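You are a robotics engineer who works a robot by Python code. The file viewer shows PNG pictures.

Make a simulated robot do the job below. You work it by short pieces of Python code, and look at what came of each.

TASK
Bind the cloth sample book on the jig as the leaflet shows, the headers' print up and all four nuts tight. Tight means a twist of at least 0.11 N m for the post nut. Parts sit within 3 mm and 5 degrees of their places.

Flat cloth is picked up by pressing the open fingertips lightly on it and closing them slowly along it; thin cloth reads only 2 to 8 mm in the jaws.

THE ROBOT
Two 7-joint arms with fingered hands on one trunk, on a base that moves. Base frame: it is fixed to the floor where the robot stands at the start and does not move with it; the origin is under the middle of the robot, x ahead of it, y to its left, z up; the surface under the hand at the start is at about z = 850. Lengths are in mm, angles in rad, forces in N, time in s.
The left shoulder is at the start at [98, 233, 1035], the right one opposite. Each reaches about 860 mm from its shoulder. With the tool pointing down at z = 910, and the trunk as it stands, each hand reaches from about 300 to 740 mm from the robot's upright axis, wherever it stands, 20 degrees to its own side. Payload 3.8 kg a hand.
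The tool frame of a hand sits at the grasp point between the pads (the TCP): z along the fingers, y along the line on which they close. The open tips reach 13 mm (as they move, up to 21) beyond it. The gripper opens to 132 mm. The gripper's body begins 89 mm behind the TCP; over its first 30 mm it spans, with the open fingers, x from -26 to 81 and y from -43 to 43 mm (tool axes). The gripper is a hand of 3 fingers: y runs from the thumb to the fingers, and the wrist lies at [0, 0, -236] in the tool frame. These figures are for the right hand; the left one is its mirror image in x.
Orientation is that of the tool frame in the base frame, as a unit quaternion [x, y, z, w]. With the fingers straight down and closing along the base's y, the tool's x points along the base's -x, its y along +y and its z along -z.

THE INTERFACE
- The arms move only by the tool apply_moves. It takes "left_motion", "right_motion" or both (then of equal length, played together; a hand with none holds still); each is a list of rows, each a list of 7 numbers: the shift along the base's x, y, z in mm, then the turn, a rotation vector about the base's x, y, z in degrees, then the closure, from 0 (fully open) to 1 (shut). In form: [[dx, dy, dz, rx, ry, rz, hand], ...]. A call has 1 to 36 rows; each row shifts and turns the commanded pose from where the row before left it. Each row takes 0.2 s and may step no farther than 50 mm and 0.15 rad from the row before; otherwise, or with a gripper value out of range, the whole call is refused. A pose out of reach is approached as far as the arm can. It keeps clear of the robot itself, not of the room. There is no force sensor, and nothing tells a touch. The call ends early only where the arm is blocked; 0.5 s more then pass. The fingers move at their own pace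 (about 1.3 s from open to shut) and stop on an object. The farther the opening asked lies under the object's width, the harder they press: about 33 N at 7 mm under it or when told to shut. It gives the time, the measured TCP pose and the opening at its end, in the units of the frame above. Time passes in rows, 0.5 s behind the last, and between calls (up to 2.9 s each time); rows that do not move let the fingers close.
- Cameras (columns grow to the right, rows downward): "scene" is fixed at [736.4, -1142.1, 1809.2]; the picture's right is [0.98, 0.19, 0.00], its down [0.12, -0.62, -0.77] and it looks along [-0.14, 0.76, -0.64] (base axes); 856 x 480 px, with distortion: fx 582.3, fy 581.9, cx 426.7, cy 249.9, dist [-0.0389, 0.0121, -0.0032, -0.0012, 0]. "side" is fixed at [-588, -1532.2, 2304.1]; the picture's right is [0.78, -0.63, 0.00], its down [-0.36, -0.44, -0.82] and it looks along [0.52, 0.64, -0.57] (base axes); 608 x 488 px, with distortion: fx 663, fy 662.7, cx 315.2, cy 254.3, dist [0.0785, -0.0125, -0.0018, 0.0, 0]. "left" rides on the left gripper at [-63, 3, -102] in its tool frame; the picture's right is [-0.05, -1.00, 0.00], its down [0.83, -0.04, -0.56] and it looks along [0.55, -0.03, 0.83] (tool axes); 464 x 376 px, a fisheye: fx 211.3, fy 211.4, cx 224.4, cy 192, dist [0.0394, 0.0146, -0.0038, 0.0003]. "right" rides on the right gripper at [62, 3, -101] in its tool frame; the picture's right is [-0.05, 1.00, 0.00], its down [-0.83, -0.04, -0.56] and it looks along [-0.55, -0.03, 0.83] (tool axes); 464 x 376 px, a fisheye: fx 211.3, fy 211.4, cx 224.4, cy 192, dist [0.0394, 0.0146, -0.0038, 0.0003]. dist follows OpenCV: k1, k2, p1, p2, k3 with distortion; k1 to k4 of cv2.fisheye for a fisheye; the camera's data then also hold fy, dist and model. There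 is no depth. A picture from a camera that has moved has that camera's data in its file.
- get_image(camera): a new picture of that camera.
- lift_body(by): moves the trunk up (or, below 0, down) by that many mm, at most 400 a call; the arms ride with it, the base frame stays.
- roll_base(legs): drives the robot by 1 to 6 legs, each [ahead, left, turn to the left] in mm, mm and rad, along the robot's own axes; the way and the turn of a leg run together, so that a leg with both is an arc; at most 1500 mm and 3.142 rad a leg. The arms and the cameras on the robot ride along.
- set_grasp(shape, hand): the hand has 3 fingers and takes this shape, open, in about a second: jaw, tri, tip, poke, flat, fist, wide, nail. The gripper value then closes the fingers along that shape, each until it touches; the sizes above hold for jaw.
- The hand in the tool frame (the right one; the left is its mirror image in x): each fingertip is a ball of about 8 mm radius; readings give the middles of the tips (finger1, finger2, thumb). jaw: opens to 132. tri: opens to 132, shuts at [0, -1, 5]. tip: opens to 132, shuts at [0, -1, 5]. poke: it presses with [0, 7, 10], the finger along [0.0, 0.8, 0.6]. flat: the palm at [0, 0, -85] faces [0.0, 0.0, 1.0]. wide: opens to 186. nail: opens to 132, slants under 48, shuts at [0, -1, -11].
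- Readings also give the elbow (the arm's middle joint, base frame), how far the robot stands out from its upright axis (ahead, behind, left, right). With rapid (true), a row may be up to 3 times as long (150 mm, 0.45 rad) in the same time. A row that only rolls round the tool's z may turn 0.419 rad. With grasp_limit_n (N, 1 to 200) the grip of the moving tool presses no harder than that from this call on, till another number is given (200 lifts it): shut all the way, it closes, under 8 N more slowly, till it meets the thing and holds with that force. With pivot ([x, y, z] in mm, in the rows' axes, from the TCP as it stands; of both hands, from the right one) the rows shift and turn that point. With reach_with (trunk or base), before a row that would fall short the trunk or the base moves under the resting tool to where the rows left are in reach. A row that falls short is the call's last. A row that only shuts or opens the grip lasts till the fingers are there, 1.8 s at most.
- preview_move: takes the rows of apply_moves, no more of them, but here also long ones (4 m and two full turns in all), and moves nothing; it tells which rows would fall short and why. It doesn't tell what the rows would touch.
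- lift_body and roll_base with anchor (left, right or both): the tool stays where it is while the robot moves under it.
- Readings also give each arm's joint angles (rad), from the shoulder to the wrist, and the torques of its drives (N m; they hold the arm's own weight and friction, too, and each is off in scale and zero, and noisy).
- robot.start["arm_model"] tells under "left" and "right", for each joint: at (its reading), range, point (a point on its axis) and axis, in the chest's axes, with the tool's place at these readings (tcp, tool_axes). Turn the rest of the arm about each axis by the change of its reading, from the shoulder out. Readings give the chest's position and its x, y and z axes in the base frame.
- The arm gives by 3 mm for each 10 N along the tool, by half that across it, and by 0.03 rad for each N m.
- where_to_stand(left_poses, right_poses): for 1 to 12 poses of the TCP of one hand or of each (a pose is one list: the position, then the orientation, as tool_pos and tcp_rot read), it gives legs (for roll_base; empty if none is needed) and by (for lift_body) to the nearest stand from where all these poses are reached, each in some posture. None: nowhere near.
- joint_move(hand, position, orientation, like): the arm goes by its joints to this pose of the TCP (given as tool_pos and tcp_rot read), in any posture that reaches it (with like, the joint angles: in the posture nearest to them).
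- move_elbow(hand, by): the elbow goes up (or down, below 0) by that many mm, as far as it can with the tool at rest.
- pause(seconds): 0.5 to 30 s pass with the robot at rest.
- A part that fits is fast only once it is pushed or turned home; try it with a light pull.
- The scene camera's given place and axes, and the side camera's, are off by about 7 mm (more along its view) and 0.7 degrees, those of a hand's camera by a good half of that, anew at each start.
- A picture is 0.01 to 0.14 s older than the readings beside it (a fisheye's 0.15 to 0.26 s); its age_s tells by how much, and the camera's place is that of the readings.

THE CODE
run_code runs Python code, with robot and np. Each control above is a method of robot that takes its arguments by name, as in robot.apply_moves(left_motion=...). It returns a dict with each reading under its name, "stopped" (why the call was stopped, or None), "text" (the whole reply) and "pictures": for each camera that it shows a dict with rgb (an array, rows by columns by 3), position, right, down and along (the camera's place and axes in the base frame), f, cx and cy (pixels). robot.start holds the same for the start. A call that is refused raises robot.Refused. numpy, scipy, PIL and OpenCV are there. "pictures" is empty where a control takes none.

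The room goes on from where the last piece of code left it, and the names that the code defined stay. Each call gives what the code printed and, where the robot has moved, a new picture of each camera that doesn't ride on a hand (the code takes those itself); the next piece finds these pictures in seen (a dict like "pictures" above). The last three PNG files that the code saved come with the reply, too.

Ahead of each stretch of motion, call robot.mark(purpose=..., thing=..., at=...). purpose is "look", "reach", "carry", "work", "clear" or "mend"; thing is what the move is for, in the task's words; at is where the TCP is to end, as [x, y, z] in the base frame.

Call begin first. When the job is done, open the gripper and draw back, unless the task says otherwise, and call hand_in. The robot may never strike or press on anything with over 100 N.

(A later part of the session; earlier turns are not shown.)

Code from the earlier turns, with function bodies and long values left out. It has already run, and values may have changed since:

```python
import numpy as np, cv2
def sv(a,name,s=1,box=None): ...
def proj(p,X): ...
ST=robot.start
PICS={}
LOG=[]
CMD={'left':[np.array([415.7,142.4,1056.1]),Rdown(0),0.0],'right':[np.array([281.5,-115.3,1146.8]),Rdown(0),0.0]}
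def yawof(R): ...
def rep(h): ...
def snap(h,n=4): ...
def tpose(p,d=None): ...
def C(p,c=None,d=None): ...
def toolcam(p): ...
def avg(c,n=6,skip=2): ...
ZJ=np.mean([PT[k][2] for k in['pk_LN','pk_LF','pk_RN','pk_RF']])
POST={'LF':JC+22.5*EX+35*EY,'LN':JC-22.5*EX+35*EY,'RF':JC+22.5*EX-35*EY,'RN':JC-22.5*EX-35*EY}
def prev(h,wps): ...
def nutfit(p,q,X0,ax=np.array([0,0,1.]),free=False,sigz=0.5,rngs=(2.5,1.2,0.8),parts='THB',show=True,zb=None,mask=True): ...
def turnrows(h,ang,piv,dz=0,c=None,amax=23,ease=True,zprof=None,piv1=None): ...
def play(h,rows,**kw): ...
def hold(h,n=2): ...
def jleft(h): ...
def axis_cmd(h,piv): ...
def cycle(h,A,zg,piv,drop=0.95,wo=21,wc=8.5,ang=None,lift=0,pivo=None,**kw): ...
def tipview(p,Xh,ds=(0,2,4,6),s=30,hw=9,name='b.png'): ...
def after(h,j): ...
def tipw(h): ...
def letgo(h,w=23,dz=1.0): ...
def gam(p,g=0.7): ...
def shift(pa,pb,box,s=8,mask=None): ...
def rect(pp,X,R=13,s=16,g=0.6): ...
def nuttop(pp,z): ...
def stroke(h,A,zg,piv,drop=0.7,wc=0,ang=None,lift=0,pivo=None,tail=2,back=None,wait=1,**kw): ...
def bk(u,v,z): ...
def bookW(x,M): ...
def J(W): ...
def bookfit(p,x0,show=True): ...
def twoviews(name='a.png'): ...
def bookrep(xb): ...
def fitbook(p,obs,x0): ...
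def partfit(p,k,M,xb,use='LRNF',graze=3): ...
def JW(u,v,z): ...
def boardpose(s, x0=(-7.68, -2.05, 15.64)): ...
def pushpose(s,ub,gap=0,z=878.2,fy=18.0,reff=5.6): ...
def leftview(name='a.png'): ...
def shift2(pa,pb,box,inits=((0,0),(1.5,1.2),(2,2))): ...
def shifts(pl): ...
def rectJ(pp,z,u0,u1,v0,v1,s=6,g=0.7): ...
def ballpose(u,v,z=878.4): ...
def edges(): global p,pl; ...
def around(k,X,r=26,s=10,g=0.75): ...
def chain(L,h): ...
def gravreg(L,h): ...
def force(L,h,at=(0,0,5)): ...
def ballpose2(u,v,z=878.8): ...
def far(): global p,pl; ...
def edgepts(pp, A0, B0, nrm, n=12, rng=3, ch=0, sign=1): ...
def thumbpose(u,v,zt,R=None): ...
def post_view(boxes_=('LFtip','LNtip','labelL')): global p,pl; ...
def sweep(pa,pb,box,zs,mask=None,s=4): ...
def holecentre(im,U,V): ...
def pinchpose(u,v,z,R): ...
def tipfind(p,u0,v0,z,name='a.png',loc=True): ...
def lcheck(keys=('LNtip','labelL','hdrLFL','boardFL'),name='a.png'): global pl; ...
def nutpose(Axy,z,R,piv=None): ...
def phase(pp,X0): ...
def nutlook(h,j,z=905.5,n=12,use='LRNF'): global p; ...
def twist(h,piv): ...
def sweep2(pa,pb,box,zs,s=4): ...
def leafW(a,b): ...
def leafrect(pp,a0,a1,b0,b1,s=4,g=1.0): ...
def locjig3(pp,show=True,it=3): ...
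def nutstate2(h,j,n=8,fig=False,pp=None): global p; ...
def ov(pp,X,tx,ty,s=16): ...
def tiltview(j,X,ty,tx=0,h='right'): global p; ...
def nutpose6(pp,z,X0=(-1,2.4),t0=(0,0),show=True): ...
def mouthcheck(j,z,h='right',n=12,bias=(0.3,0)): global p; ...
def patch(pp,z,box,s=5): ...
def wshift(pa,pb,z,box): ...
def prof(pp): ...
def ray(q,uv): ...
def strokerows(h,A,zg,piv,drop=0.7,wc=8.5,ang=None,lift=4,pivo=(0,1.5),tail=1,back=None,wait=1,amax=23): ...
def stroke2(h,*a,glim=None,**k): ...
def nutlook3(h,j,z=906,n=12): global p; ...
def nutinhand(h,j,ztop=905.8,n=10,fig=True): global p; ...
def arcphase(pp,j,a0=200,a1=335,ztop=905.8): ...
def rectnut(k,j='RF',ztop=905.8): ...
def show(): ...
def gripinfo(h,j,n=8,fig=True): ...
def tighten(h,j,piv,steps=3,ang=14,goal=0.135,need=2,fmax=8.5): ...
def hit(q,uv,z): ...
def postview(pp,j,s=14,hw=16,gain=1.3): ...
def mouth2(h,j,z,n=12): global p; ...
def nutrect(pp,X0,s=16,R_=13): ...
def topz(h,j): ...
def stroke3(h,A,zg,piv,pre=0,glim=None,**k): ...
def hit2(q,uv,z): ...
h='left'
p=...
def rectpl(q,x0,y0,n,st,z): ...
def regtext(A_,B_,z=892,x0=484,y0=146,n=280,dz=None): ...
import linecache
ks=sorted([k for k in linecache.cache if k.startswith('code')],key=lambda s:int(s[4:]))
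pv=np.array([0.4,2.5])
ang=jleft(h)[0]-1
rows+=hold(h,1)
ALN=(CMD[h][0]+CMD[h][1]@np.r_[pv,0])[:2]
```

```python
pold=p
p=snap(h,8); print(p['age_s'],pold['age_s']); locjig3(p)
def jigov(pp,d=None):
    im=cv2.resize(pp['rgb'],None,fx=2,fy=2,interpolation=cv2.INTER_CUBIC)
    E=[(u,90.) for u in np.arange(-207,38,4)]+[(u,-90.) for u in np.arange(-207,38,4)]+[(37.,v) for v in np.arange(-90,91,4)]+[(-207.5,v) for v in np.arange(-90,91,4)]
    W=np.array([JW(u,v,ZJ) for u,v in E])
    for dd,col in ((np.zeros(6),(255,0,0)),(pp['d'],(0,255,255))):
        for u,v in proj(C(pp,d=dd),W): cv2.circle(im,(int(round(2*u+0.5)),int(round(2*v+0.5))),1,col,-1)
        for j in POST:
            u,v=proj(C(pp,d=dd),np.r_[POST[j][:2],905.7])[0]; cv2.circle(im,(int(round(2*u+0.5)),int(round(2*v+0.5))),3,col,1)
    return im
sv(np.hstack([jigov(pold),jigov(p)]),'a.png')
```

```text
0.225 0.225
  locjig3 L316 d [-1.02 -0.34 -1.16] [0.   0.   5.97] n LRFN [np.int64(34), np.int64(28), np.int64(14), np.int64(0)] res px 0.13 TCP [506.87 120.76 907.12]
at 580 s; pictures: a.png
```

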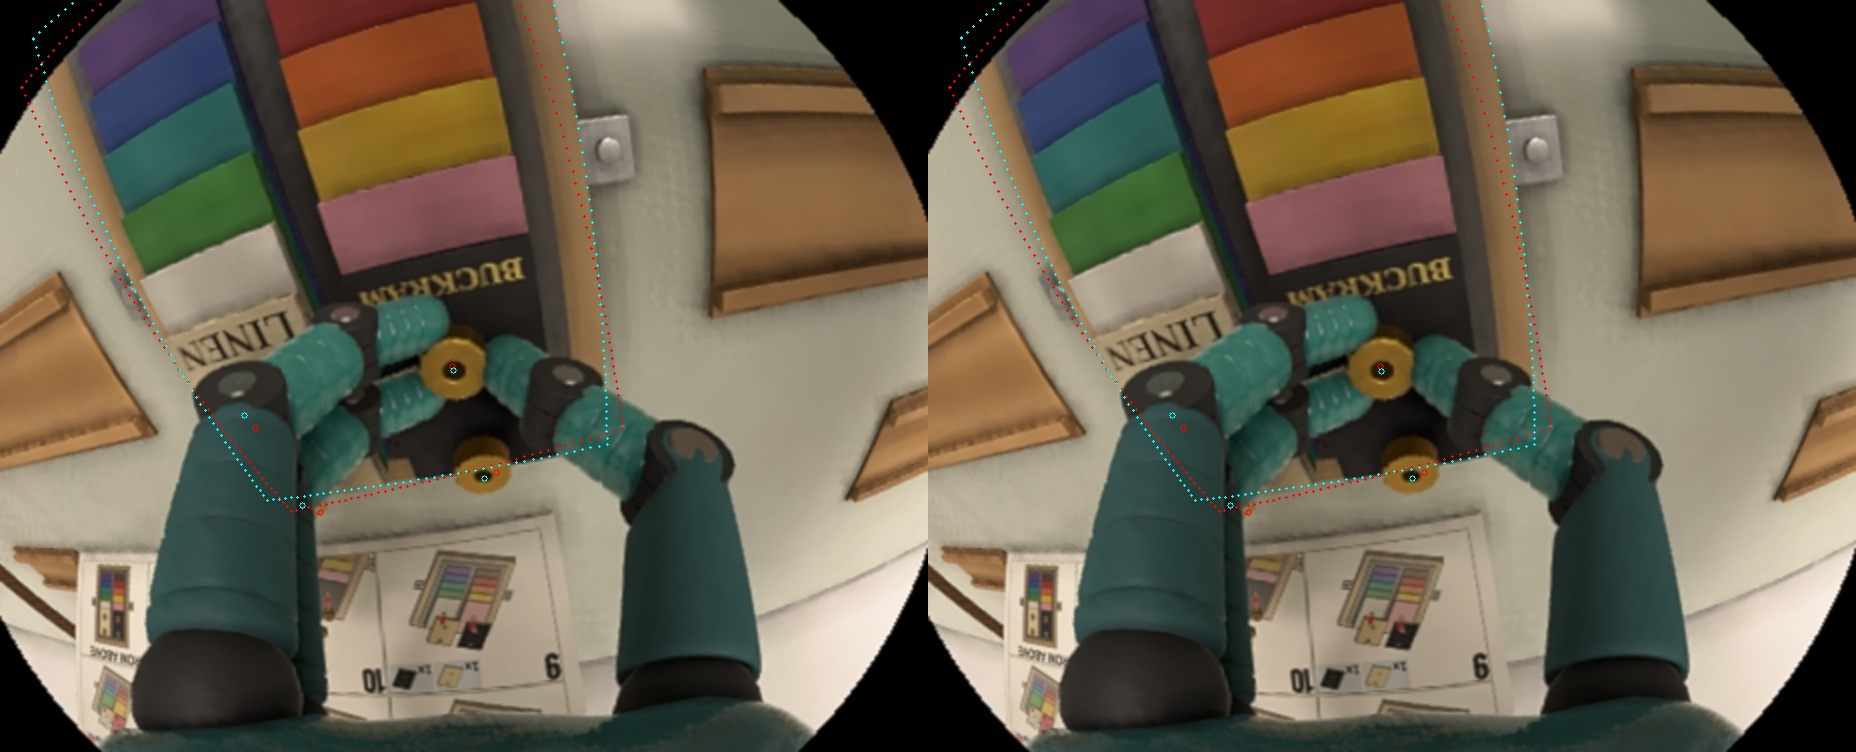

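```python
s_now=avg('scene',8)
sk=[k for k in PICS if k.startswith('scene')]; print(sk[-3:])
old=PICS[sk[-1]]
box=(355,185,475,265)
f=lambda a: cv2.resize(a[box[1]:box[3],box[0]:box[2]],None,fx=7,fy=7,interpolation=cv2.INTER_CUBIC)
sv(np.hstack([f(old['rgb']),f(s_now['rgb'])]),'a.png')
```

```text
['scene306']
at 580 s; pictures: a.png
```

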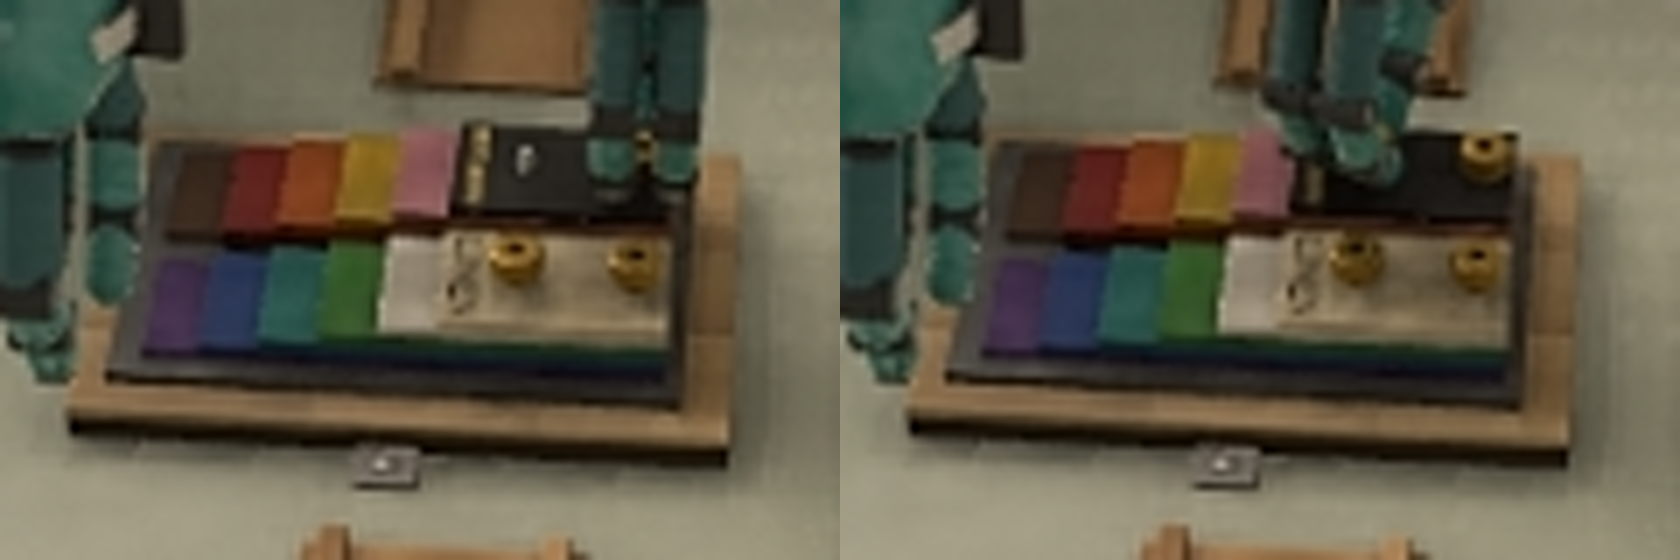

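```python
letgo(h,23,0.5); nutlook3(h,'LN',z=908); topz(h,'LN'); print(p['d'][:3],np.degrees(p['d'][3:])); rep(h)
```

```text
opened: t 580.9 tips w 17.6 [[-11.3, 17.1, 5.0], [11.7, 16.8, 4.6], [0.4, -16.6, 2.9]]
true TCP [506.79 120.86 905.82] true-cmd [-1.47 -0.69 -1.45] post in hand [2.16 2.38] F [-0.4  0.2 -1.6] tau7 res 0.11 tipw 17.6
L317 hole [-0.63  1.42] B/R 0.36 tip edge -3.17 depth -1.34 | n 45 phase 6.5 amp 0.03 yaw 164.3 world phase 20.8
  if on post: top 905.99 side 0.57 nut in hand [ 2.19  2.94 -0.18]
[-0.16 -0.17  0.05] [-0.    0.02 -0.07]
left t 580.9 pos [507.  121.  905.4] err [-1.25 -0.56 -1.86] rot err [0.15 0.21 0.22] yaw 164.4 w 20.3 tips [[-11.3, 17.1, 5.0], [11.7, 16.8, 4.6], [0.4, -16.6, 2.9]] q [1.808, 0.754, -1.262, 1.955, -1.553, 1.569, -2.871] tau [11.45, 4.54, 4.21, -0.38, 0.04, -0.03, 0.1] stop None
at 581 s; pictures: scene, side, a.png, b.png
```

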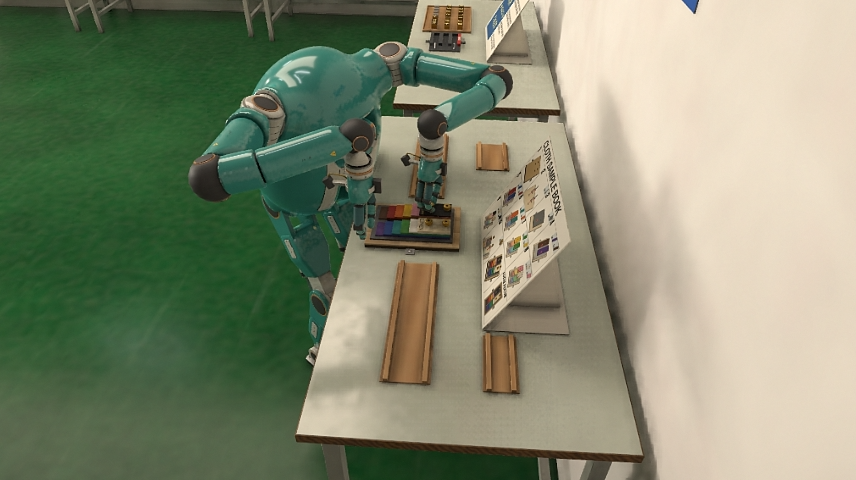

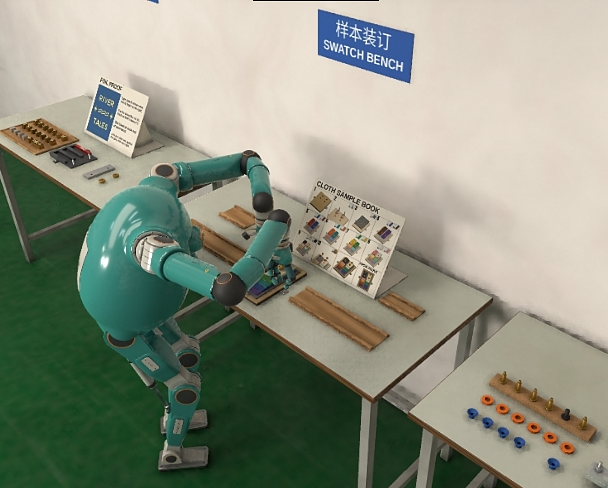

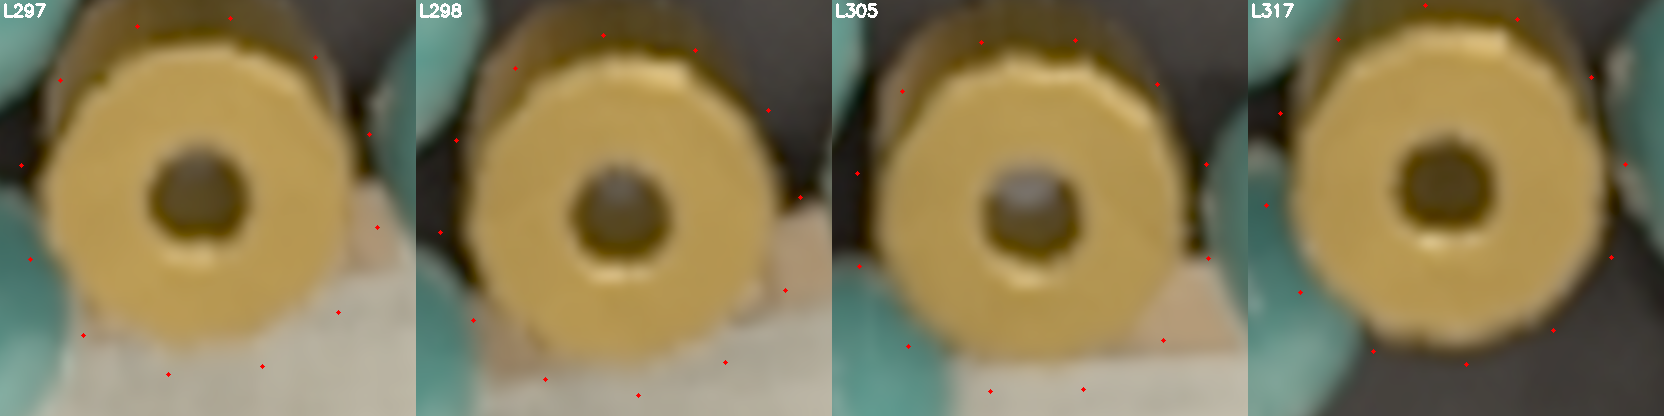

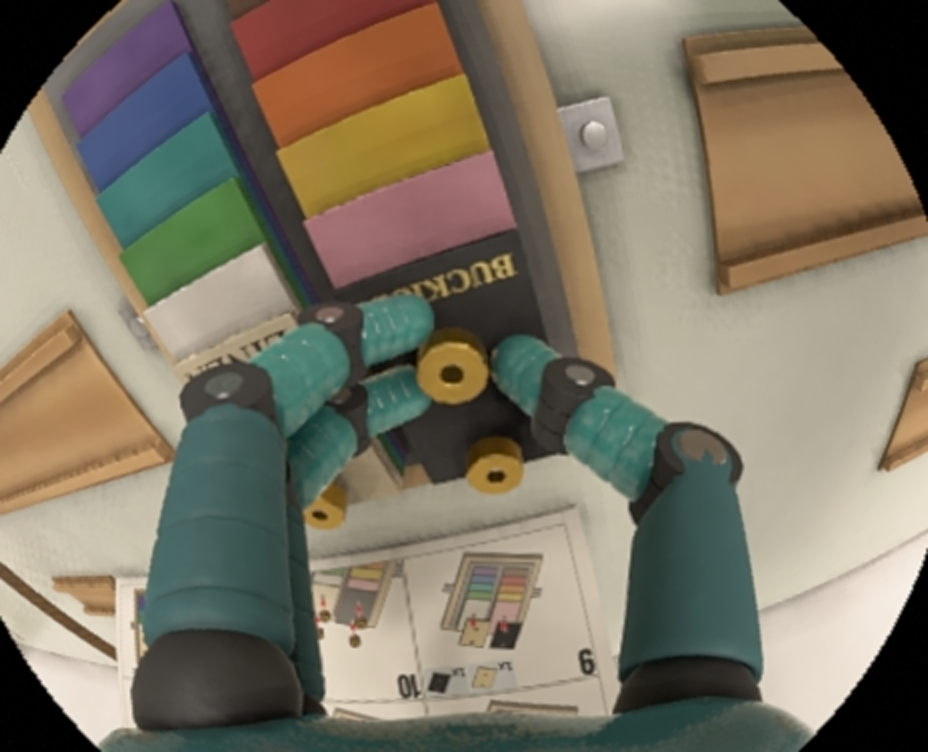

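```python
def nutw(pp,j,z):
    P,R=tpose(pp); X0=R.T@(np.r_[POST[j][:2],z]-P)
    Xh=nutfit(pp,toolcam(pp),X0,ax=np.array([0,0,-1.]),sigz=0.02,mask=False,parts='H',rngs=(2.5,1.5,1.0),show=False)
    W=P+R@Xh; print(pp['name'],j,z,'world',W,'-post',W[:2]-POST[j][:2],'in hand',Xh); return W
for z in (906,907,908): nutw(p,'LN',z)
nutw(p,'LF',905.7); nutw(p,'RF',905.7)
for k,z in (('L295',908),('L296',907.5),('L297',907),('L298',906.3),('L305',905.7)): nutw(PICS[k],'LF',z)
print(CMD[h][0])
```

```text
L317 LN 906 world [508.07 117.45 906.  ] -post [-0.15 -0.54] in hand [ 2.16  2.94 -0.19]
L317 LN 907 world [507.42 117.59 907.  ] -post [-0.8 -0.4] in hand [ 1.49  2.98 -1.19]
L317 LN 908 world [506.68 117.8  908.  ] -post [-1.55 -0.19] in hand [ 0.72  2.98 -2.19]
L317 LF 905.7 world [550.91 123.39 905.7 ] -post [-1.77 -0.13] in hand [ 41.79 -14.37  -0.03]
L317 RF 905.7 world [559.25  54.08 905.71] -post [-2.45  0.87] in hand [68.58 50.09 -0.21]
L295 LF 908 world [551.45 123.12 908.  ] -post [-1.22 -0.4 ] in hand [-0.54  2.71 -2.76]
L296 LF 907.5 world [552.4  123.27 907.5 ] -post [-0.27 -0.26] in hand [0.29 2.79 0.67]
L297 LF 907 world [552.06 123.01 906.99] -post [-0.61 -0.51] in hand [-0.01  2.02 -1.  ]
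L298 LF 906.3 world [553.31 123.24 906.3 ] -post [ 0.63 -0.28] in hand [-0.66  1.95  2.17]
L305 LF 905.7 world [553.32 123.03 905.7 ] -post [ 0.65 -0.49] in hand [-1.49  1.07  2.61]
[508.25 121.56 907.26]
at 581 s; pictures: none, as the robot has not moved
```

```python
ALN=np.array([508.3,118.4]); PVL=np.array([0.0,2.5])
r=stroke3(h,ALN,908.3,PVL,pre=2,drop=0.7,lift=4,tail=0)
rep(h); Ft,t=twist(h,PVL); print(tipw(h))
if np.linalg.norm(Ft[:2])<4 and tipw(h)>7 and min(np.array(ST['left_fingertips'])[:2,1])>9:
    letgo(h,23,0.5); nutlook3(h,'LN',z=907.5); print(p['d'][:3],np.degrees(p['d'][3:])); nutw(p,'LN',907.5); nutw(p,'LF',905.7)
else: Xh,Ft,tw=gripinfo(h,'LN')
```

```text
rows 35 max shift 1.33
left t 589.5 pos [508.5 119.9 907.2] err [-0.48 -0.9  -0.4 ] rot err [0.02 0.11 0.34] yaw 164.5 w 13.0 tips [[-12.4, 14.7, 5.4], [11.7, 13.2, 5.3], [0.1, -13.5, 3.1]] q [1.817, 0.757, -1.269, 1.955, -1.548, 1.562, -2.871] tau [11.88, 5.19, 4.2, -0.04, 0.14, -0.04, 0.03] stop None
  F tool [-0.8 -0.2  0.8] twist(cw+) -0.042
11.4
  opened: t 591.0 tips w 23.1 [[-12.7, 19.3, 4.7], [11.9, 18.3, 5.4], [0.2, -20.3, 3.6]]
true TCP [507.87 120.31 908.13] true-cmd [-1.11 -0.49  0.03] post in hand [0.96 2.14] F [-0.1 -0.1 -3.4] tau7 res 0.02 tipw 23.1
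L318 hole [-0.5   0.76] B/R 0.37 tip edge -0.95 depth 2.17 | n 36 phase 24.9 amp 0.09 yaw 164.5 world phase 9.4
[0.02 0.2  0.38] [-0.01  0.02 -0.07]
L318 LN 907.5 world [507.58 117.65 907.5 ] -post [-0.64 -0.34] in hand [0.43 2.64 0.63]
L318 LF 905.7 world [551.58 123.36 905.7 ] -post [-1.09 -0.16] in hand [ 41.32 -14.6    2.38]
at 591 s; pictures: scene, side, a.png, b.png
```

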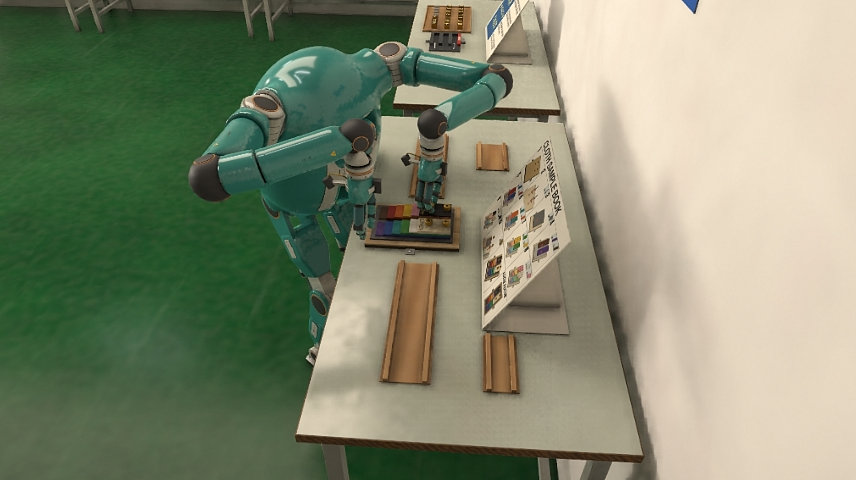

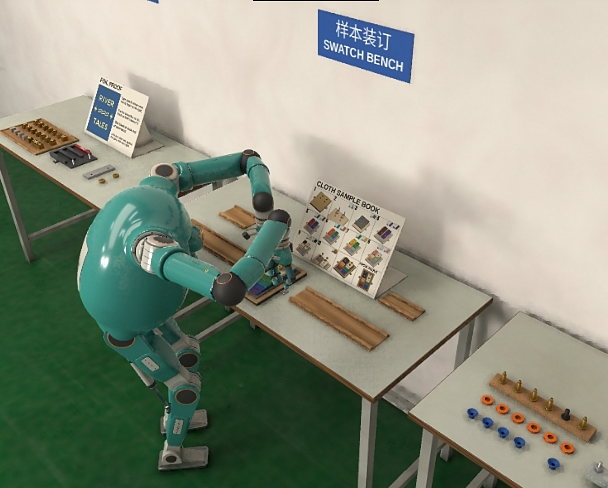

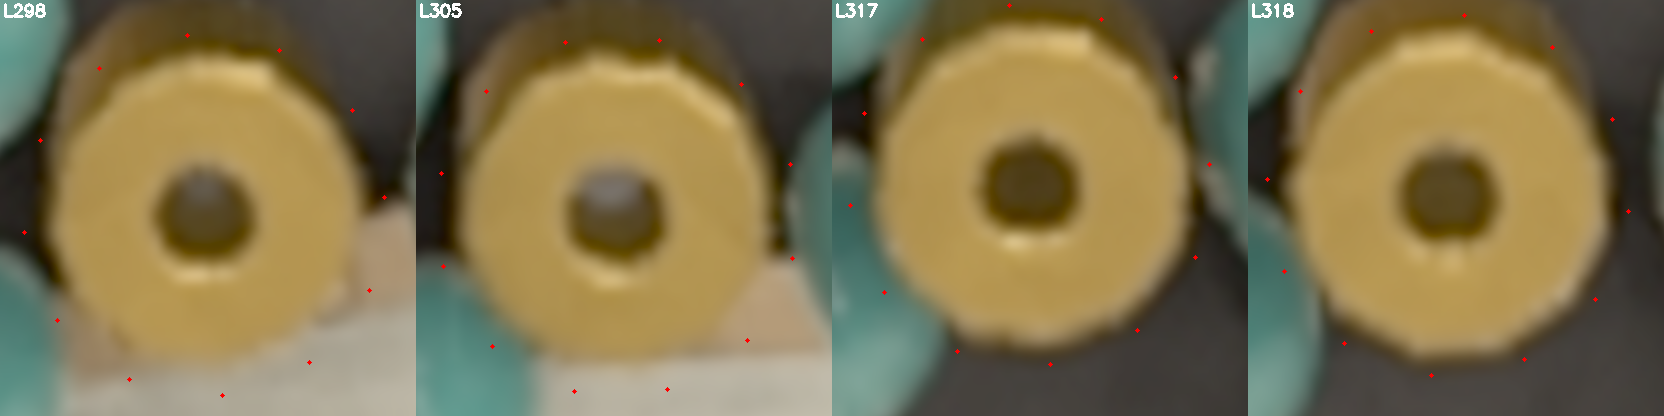

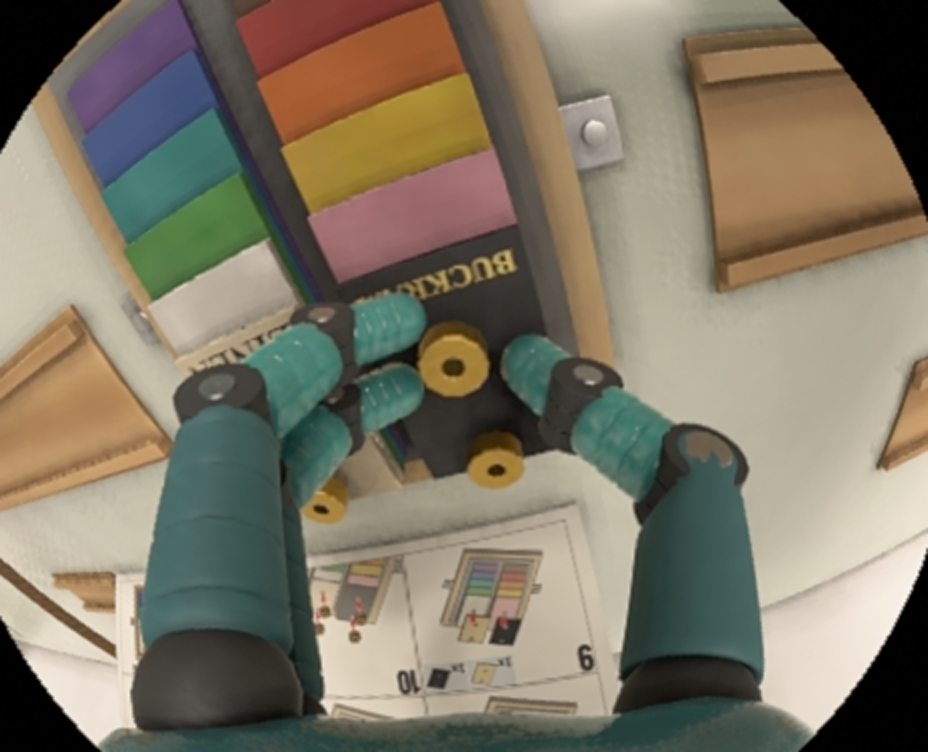

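```python
r=stroke3(h,ALN,908.2,PVL,drop=0.7,lift=4,tail=0)
rep(h); Ft,t=twist(h,PVL); print(tipw(h))
if np.linalg.norm(Ft[:2])<4 and tipw(h)>7 and min(np.array(ST['left_fingertips'])[:2,1])>9:
    letgo(h,23,0.5); nutlook3(h,'LN',z=907); print(p['d'][:3],np.degrees(p['d'][3:])); nutw(p,'LN',907); nutw(p,'LF',905.7)
else: Xh,Ft,tw=gripinfo(h,'LN')
```

```text
rows 34 max shift 1.32
left t 599.3 pos [508.  119.5 907.5] err [-0.98 -1.3   0.  ] rot err [ 0.23 -0.03 -0.02] yaw 164.1 w 13.2 tips [[-12.7, 12.4, 3.6], [11.8, 12.5, 5.4], [0.0, -12.3, 2.5]] q [1.826, 0.756, -1.274, 1.953, -1.545, 1.562, -2.873] tau [11.53, 5.4, 4.02, -0.25, 0.18, -0.01, 0.09] stop None
  F tool [-0.8 -0.4  1.4] twist(cw+) -0.102
8.8
  opened: t 600.7 tips w 23.2 [[-11.7, 19.3, 5.3], [12.1, 19.2, 4.9], [0.3, -20.0, 4.1]]
true TCP [507.06 119.88 908.43] true-cmd [-1.93 -0.93  0.43] post in hand [1.63 1.5 ] F [-0.2  0.2 -3.3] tau7 res -0.01 tipw 23.2
L319 hole [-0.71  1.22] B/R 0.46 tip edge 0.22 depth 4.00 | n 57 phase 14.3 amp 0.07 yaw 164.2 world phase 28.5
[-0.05  0.14  0.08] [-0.    0.02 -0.02]
L319 LN 907 world [506.8  117.62 907.  ] -post [-1.42 -0.37] in hand [0.36 2.25 1.43]
L319 LF 905.7 world [551.48 123.18 905.7 ] -post [-1.2  -0.34] in hand [ 41.84 -15.26   2.8 ]
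at 601 s; pictures: scene, side, a.png, b.png
```

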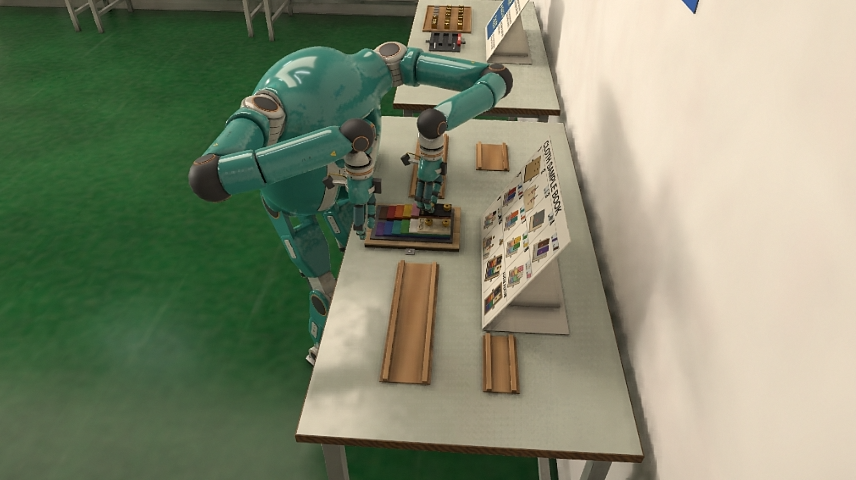

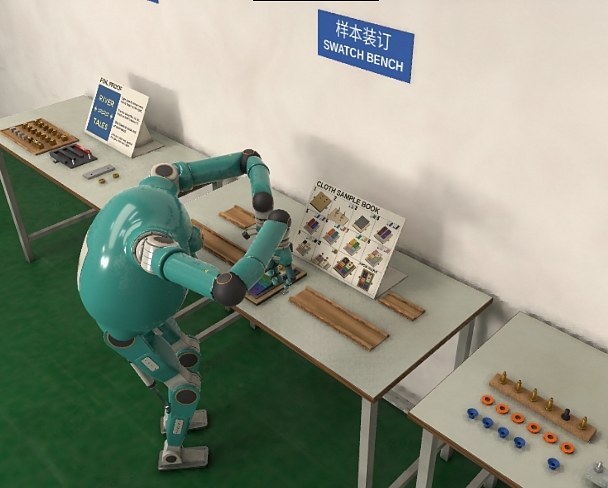

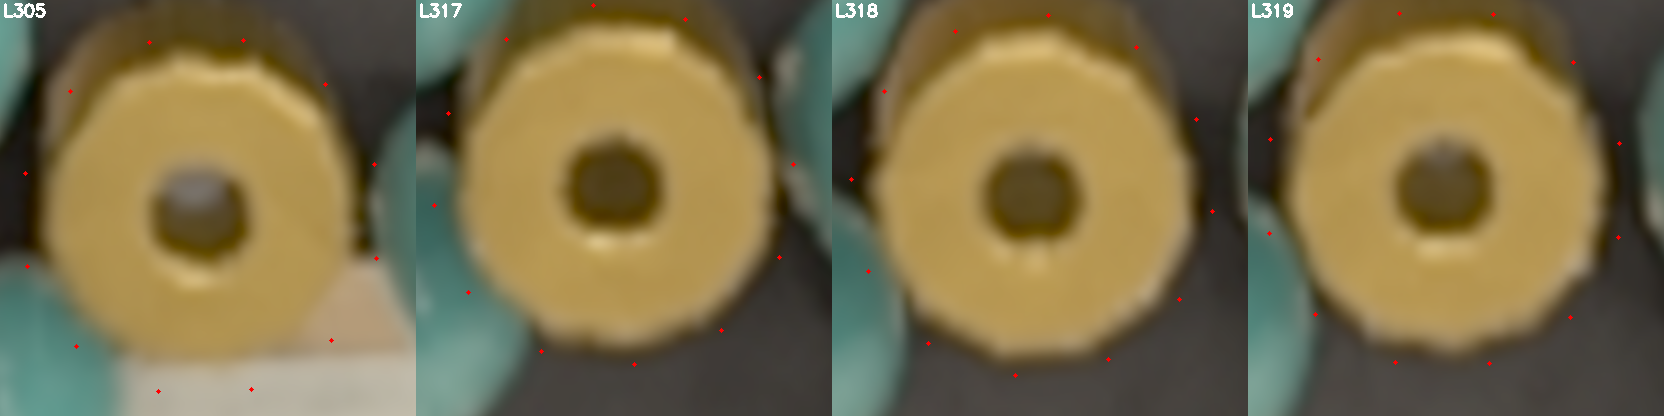

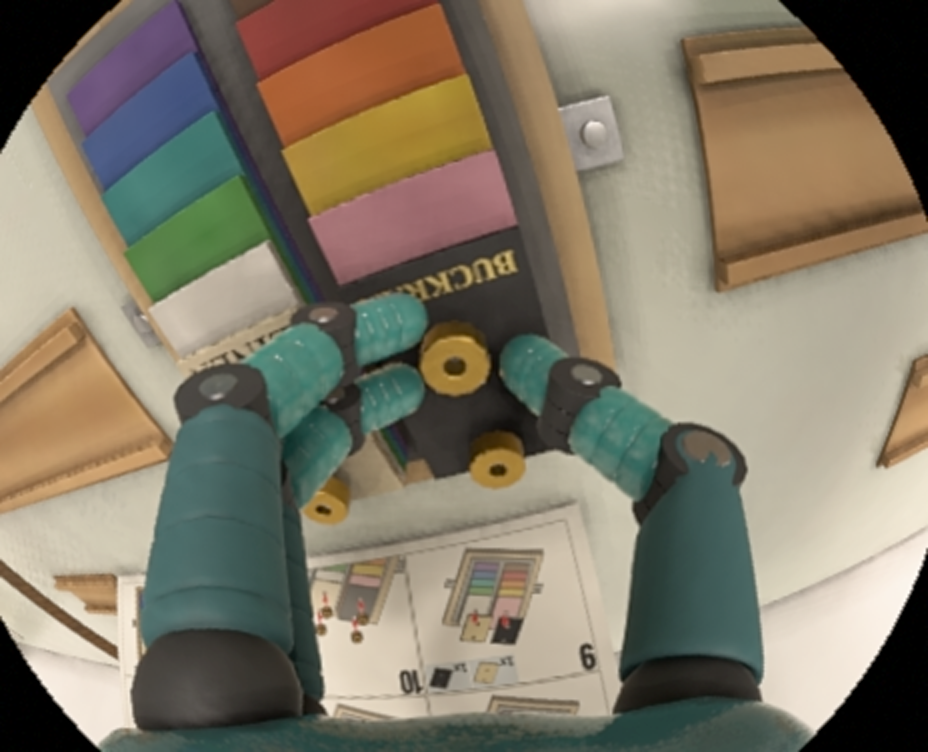

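```python
PVL=np.array([-0.1,2.3])
r=stroke3(h,ALN,908.0,PVL,drop=0.7,lift=4,tail=0)
rep(h); Ft,t=twist(h,PVL); print(tipw(h))
if np.linalg.norm(Ft[:2])<4 and tipw(h)>7 and min(np.array(ST['left_fingertips'])[:2,1])>9.5:
    letgo(h,23,0.5); nutlook3(h,'LN',z=906.5); print(p['d'][:3],np.degrees(p['d'][3:])); nutw(p,'LN',906.4); nutw(p,'LF',905.7)
else: Xh,Ft,tw=gripinfo(h,'LN')
```

```text
rows 34 max shift 1.29
left t 609.3 pos [507.8 119.2 907. ] err [-1.22 -1.39 -0.3 ] rot err [0.   0.   0.34] yaw 164.5 w 12.0 tips [[-11.8, 13.2, 3.8], [12.3, 11.8, 4.8], [0.0, -12.9, 3.4]] q [1.827, 0.757, -1.272, 1.955, -1.543, 1.557, -2.868] tau [12.05, 4.89, 4.64, -0.57, 0.1, 0.0, -0.01] stop None
  F tool [-0.6 -0.3 -0.1] twist(cw+) 0.009
9.4
  opened: t 611.4 tips w 24.8 [[-12.0, 18.8, 5.5], [12.1, 18.7, 5.1], [0.2, -22.0, 3.8]]
true TCP [507.81 119.63 910.51] true-cmd [-1.22 -0.96  2.71] post in hand [0.84 1.46] F [-0.3  0.1 -2.5] tau7 res -0.07 tipw 24.8
L320 hole [-0.57  0.87] B/R 0.68 tip edge 0.07 depth 3.92 | n 50 phase 15.9 amp 0.04 yaw 164.5 world phase 0.4
[ 0.36  0.41 -0.32] [ 0.01  0.01 -0.01]
L320 LN 906.4 world [507.49 117.53 906.4 ] -post [-0.73 -0.46] in hand [0.26 2.1  4.11]
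L320 LF 905.7 world [552.47 122.7  905.7 ] -post [-0.21 -0.82] in hand [ 42.21 -14.9    4.79]
at 611 s; pictures: scene, side, a.png, b.png
```

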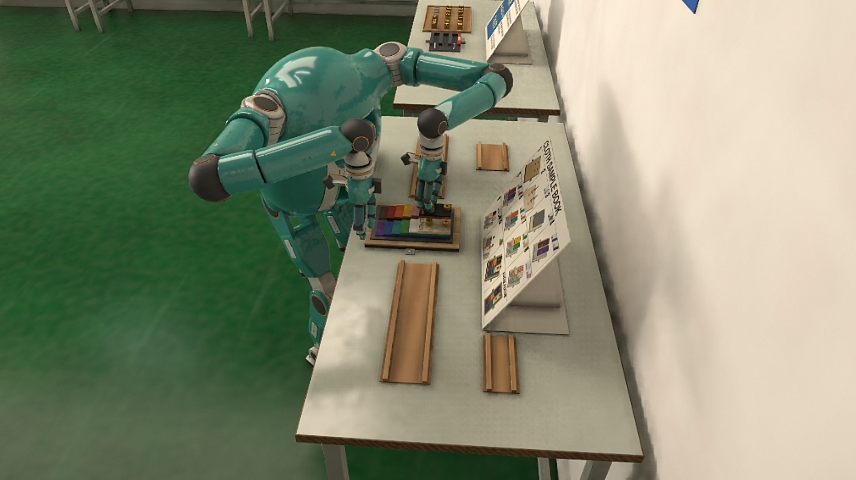

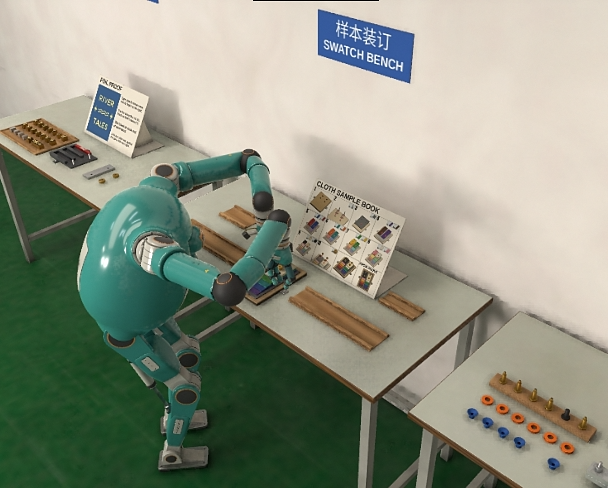

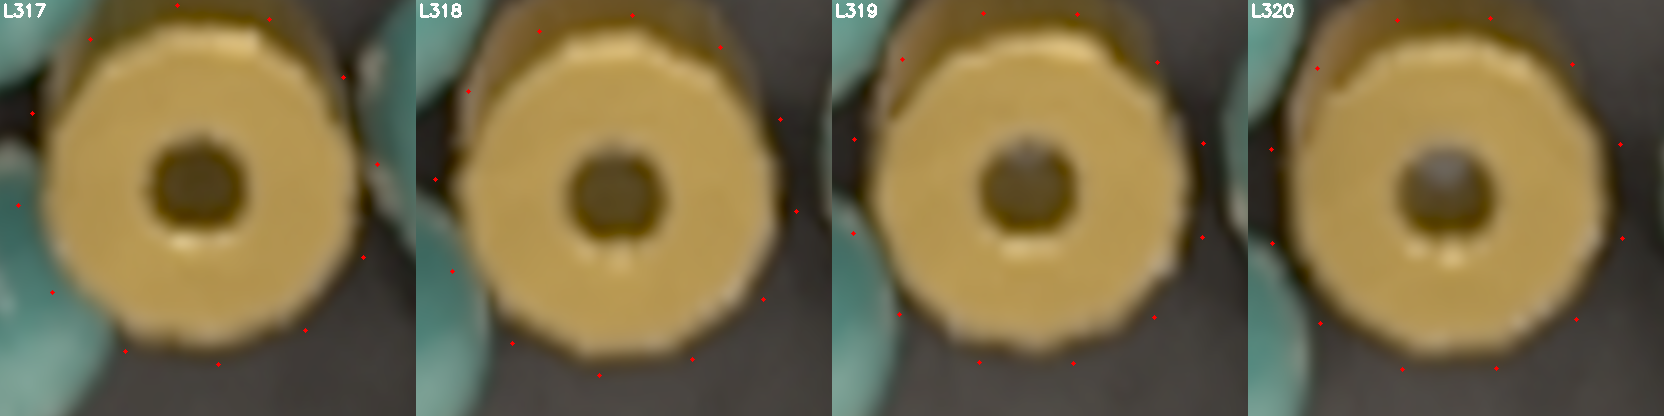

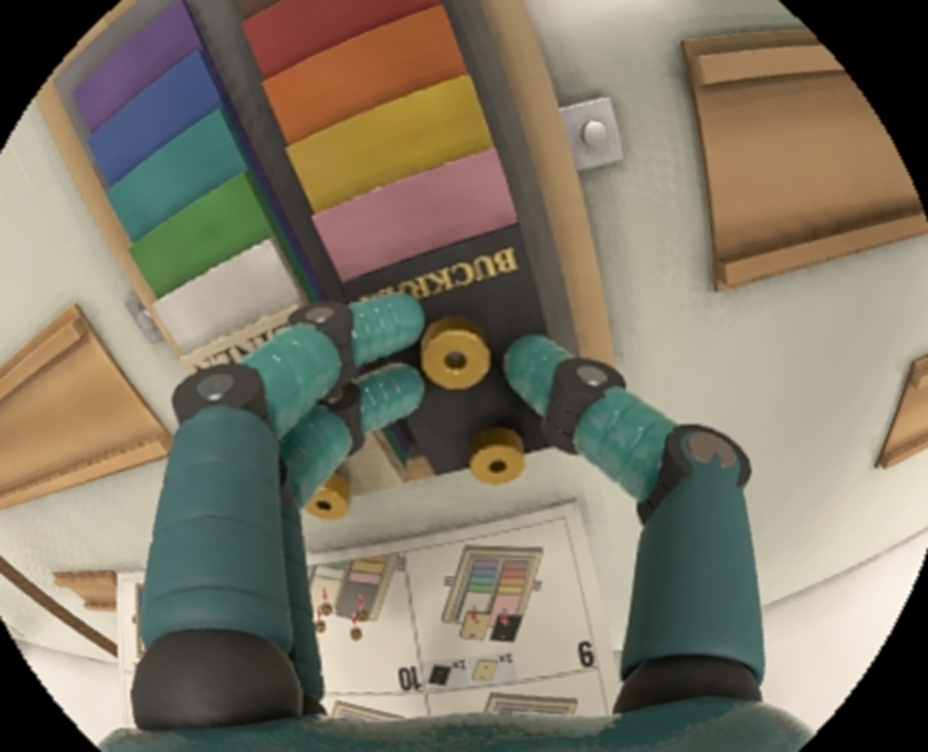

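```python
ims=[phase(PICS[k],np.r_[POST[j][:2],z]) for k,j,z in (('L297','LF',907),('L298','LF',906.4),('L305','LF',905.7),('L320','LN',906.4))]
sv(np.hstack(ims),'a.png'); print(jleft(h), CMD[h][0])
```

```text
L297 hole [-0.52  0.72] B/R 0.39 tip edge -1.03 depth 2.00 | n 82 phase 20.2 amp 0.12 yaw 172.8 world phase 13.0
L298 hole [-0.19 -0.51] B/R 0.57 tip edge 0.14 depth 4.09 | n 76 phase 5.5 amp 0.10 yaw 172.7 world phase 28.2
L305 hole [-0.44 -0.49] B/R 0.76 tip edge 0.11 depth 4.11 | n 86 phase 16.4 amp 0.06 yaw -173.3 world phase 23.0
L320 hole [-0.57  0.81] B/R 0.68 tip edge 0.06 depth 3.92 | n 46 phase 15.9 amp 0.04 yaw 164.5 world phase 0.4
(np.float64(1.833464944418636), np.float64(330.48205623145884)) [509.02 120.59 907.8 ]
at 611 s; pictures: a.png
```

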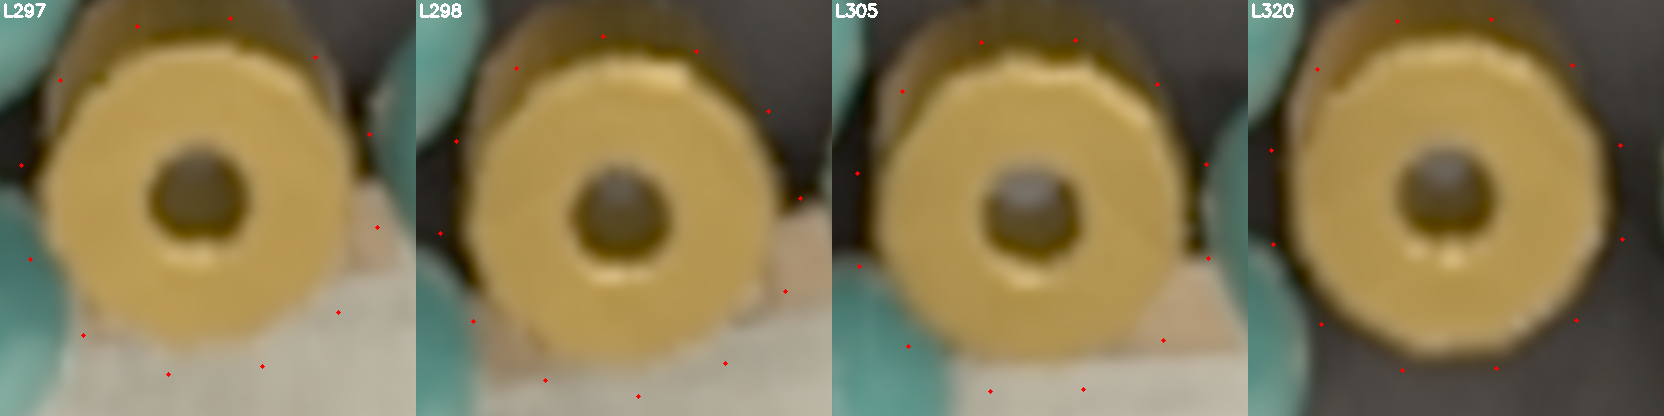

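```python
PVT=np.array([-0.1,2.0])
r=stroke3(h,ALN,907.7,PVT,drop=0.3,lift=4,tail=1,ang=150)
rep(h); Xh,Ft,tw=gripinfo(h,'LN'); print(jleft(h),p['d'][:3],np.degrees(p['d'][3:]))
```

```text
rows 27 max shift 1.23
left t 618.0 pos [505.7 115.6 909.3] err [-1.94 -0.91  1.9 ] rot err [-0.23  0.03  0.16] yaw -16.2 w 11.1 tips [[-12.2, 13.0, 4.4], [12.3, 11.3, 5.8], [0.2, -13.7, 4.5]] q [1.871, 0.759, -1.328, 1.946, -1.52, 1.506, 0.26] tau [11.19, 5.53, 4.23, -0.13, -0.1, -0.19, -0.07] stop None
  TCP [507.24 115.8  909.3 ] true-cmd [-0.4  -0.71  1.9 ] post in hand [-0.33  2.4   3.49] nut in hand [-0.54  1.93  3.49] nut-post [ 0.07 -0.51] F [-0.1 -0.7 -0.3]
  t 618.0 w 11.1 tips [[-12.2, 13.0, 4.4], [12.3, 11.3, 5.8], [0.2, -13.7, 4.5]] dist [16.1 15.9 15.7] r [ 0.24  0.54 -0.1   0.4  -0.07 -0.19 -0.06]
  F tool [-0.1 -0.7  0.3] twist(cw+) 0.059
(np.float64(181.05466326134015), np.float64(151.26085791453733)) [ 0.36  0.72 -0.4 ] [ 0.01  0.01 -0.02]
at 620 s; pictures: scene, side, a.png
```

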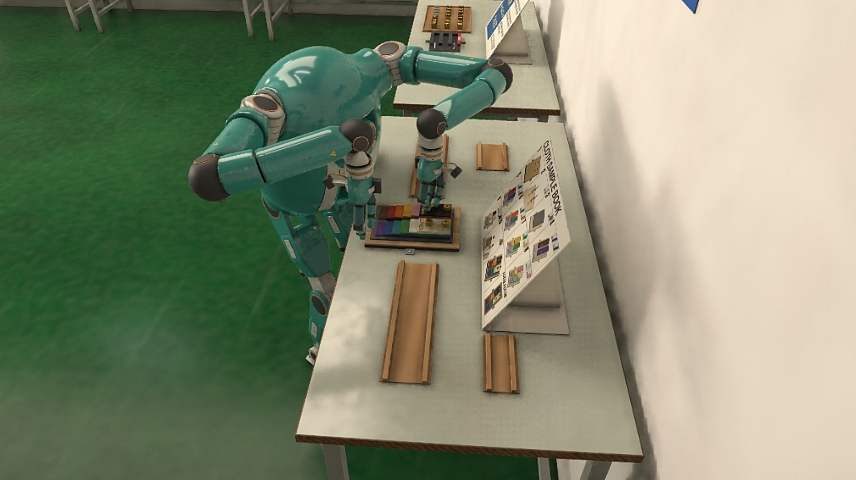

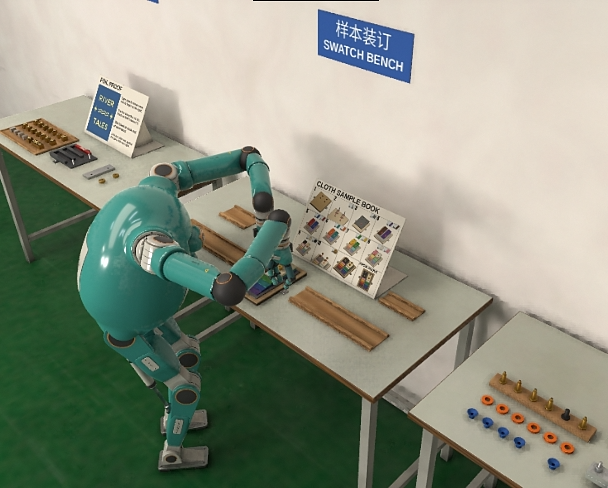

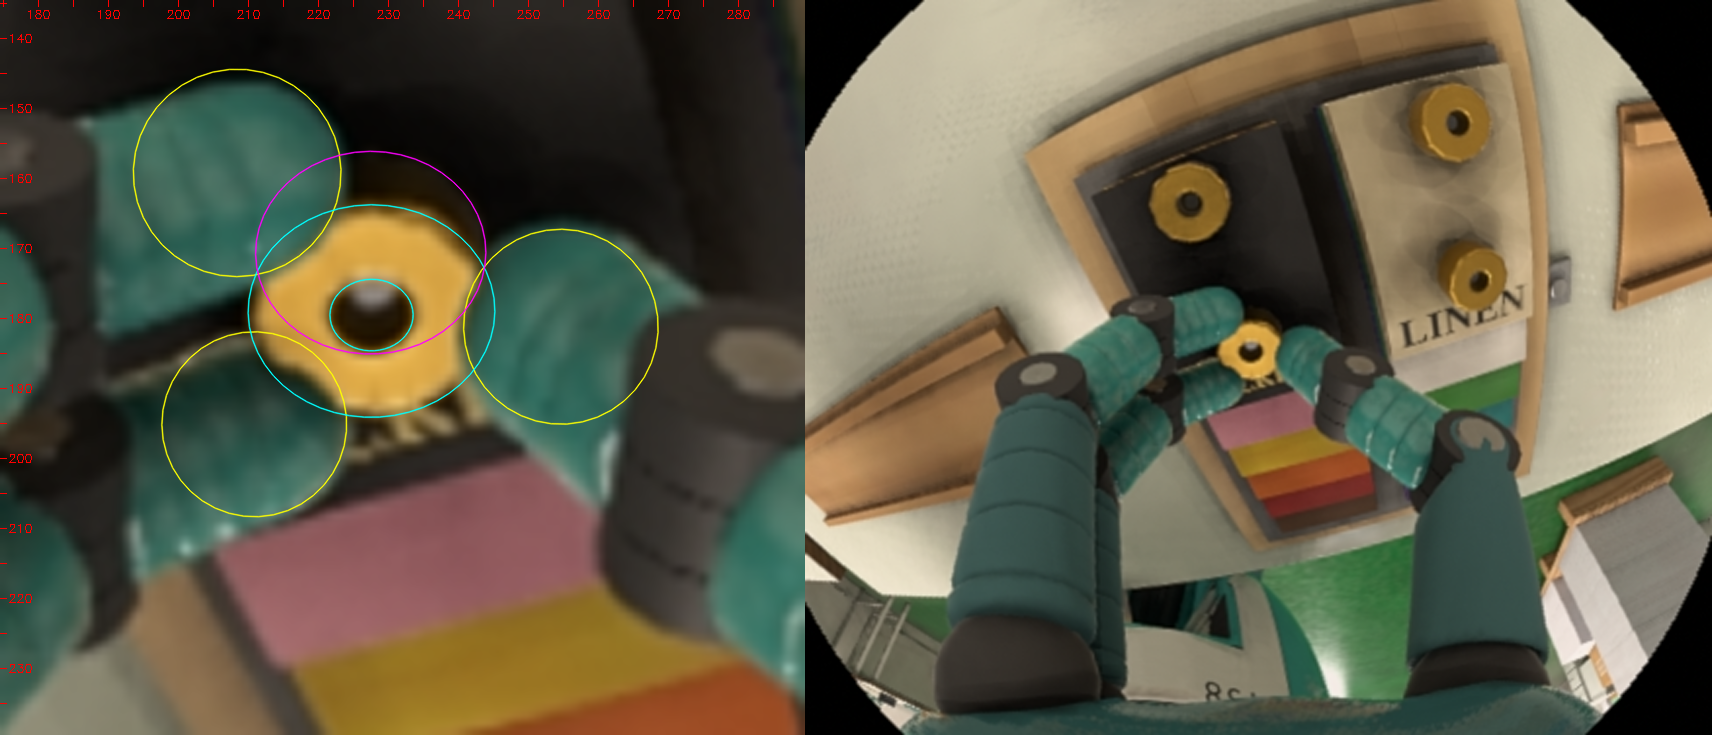

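```python
r=play(h,turnrows(h,-45,PVT,dz=-1.2,amax=15.01,ease=False)+hold(h,1))
rep(h); Xh,Ft,tw=gripinfo(h,'LN'); print(jleft(h),p['d'][:3],np.degrees(p['d'][3:]))
sv(np.hstack([rectnut(k,'LN') for k in list(PICS)[-3:]]),'b.png',1.2)
```

```text
left t 623.8 pos [505.6 116.6 908.3] err [-0.9  -0.93  2.1 ] rot err [-0.2   0.12  0.03] yaw -61.3 w 11.2 tips [[-11.6, 13.0, 3.8], [12.3, 11.3, 5.8], [0.2, -13.7, 4.5]] q [1.876, 0.761, -1.325, 1.951, -1.515, 1.511, -0.522] tau [10.41, 5.13, 3.55, 0.02, -0.09, -0.2, 0.02] stop None
  TCP [506.26 117.03 908.84] true-cmd [-0.24 -0.5   2.64] post in hand [-0.15  2.19  3.04] nut in hand [-0.42  1.74  3.04] nut-post [-0.25 -0.46] F [-0.2 -0.7 -2.3]
  t 623.8 w 11.2 tips [[-11.6, 13.0, 3.8], [12.3, 11.3, 5.8], [0.2, -13.7, 4.5]] dist [15.9 15.9 15.5] r [-0.97  0.39 -0.46  0.54 -0.05 -0.18  0.03]
  F tool [-0.5 -0.5  2.3] twist(cw+) -0.031
(np.float64(136.24936368210976), np.float64(196.0661574937677)) [ 0.18  0.83 -0.09] [ 0.01 -0.    1.47]
at 624 s; pictures: scene, side, a.png, b.png
```

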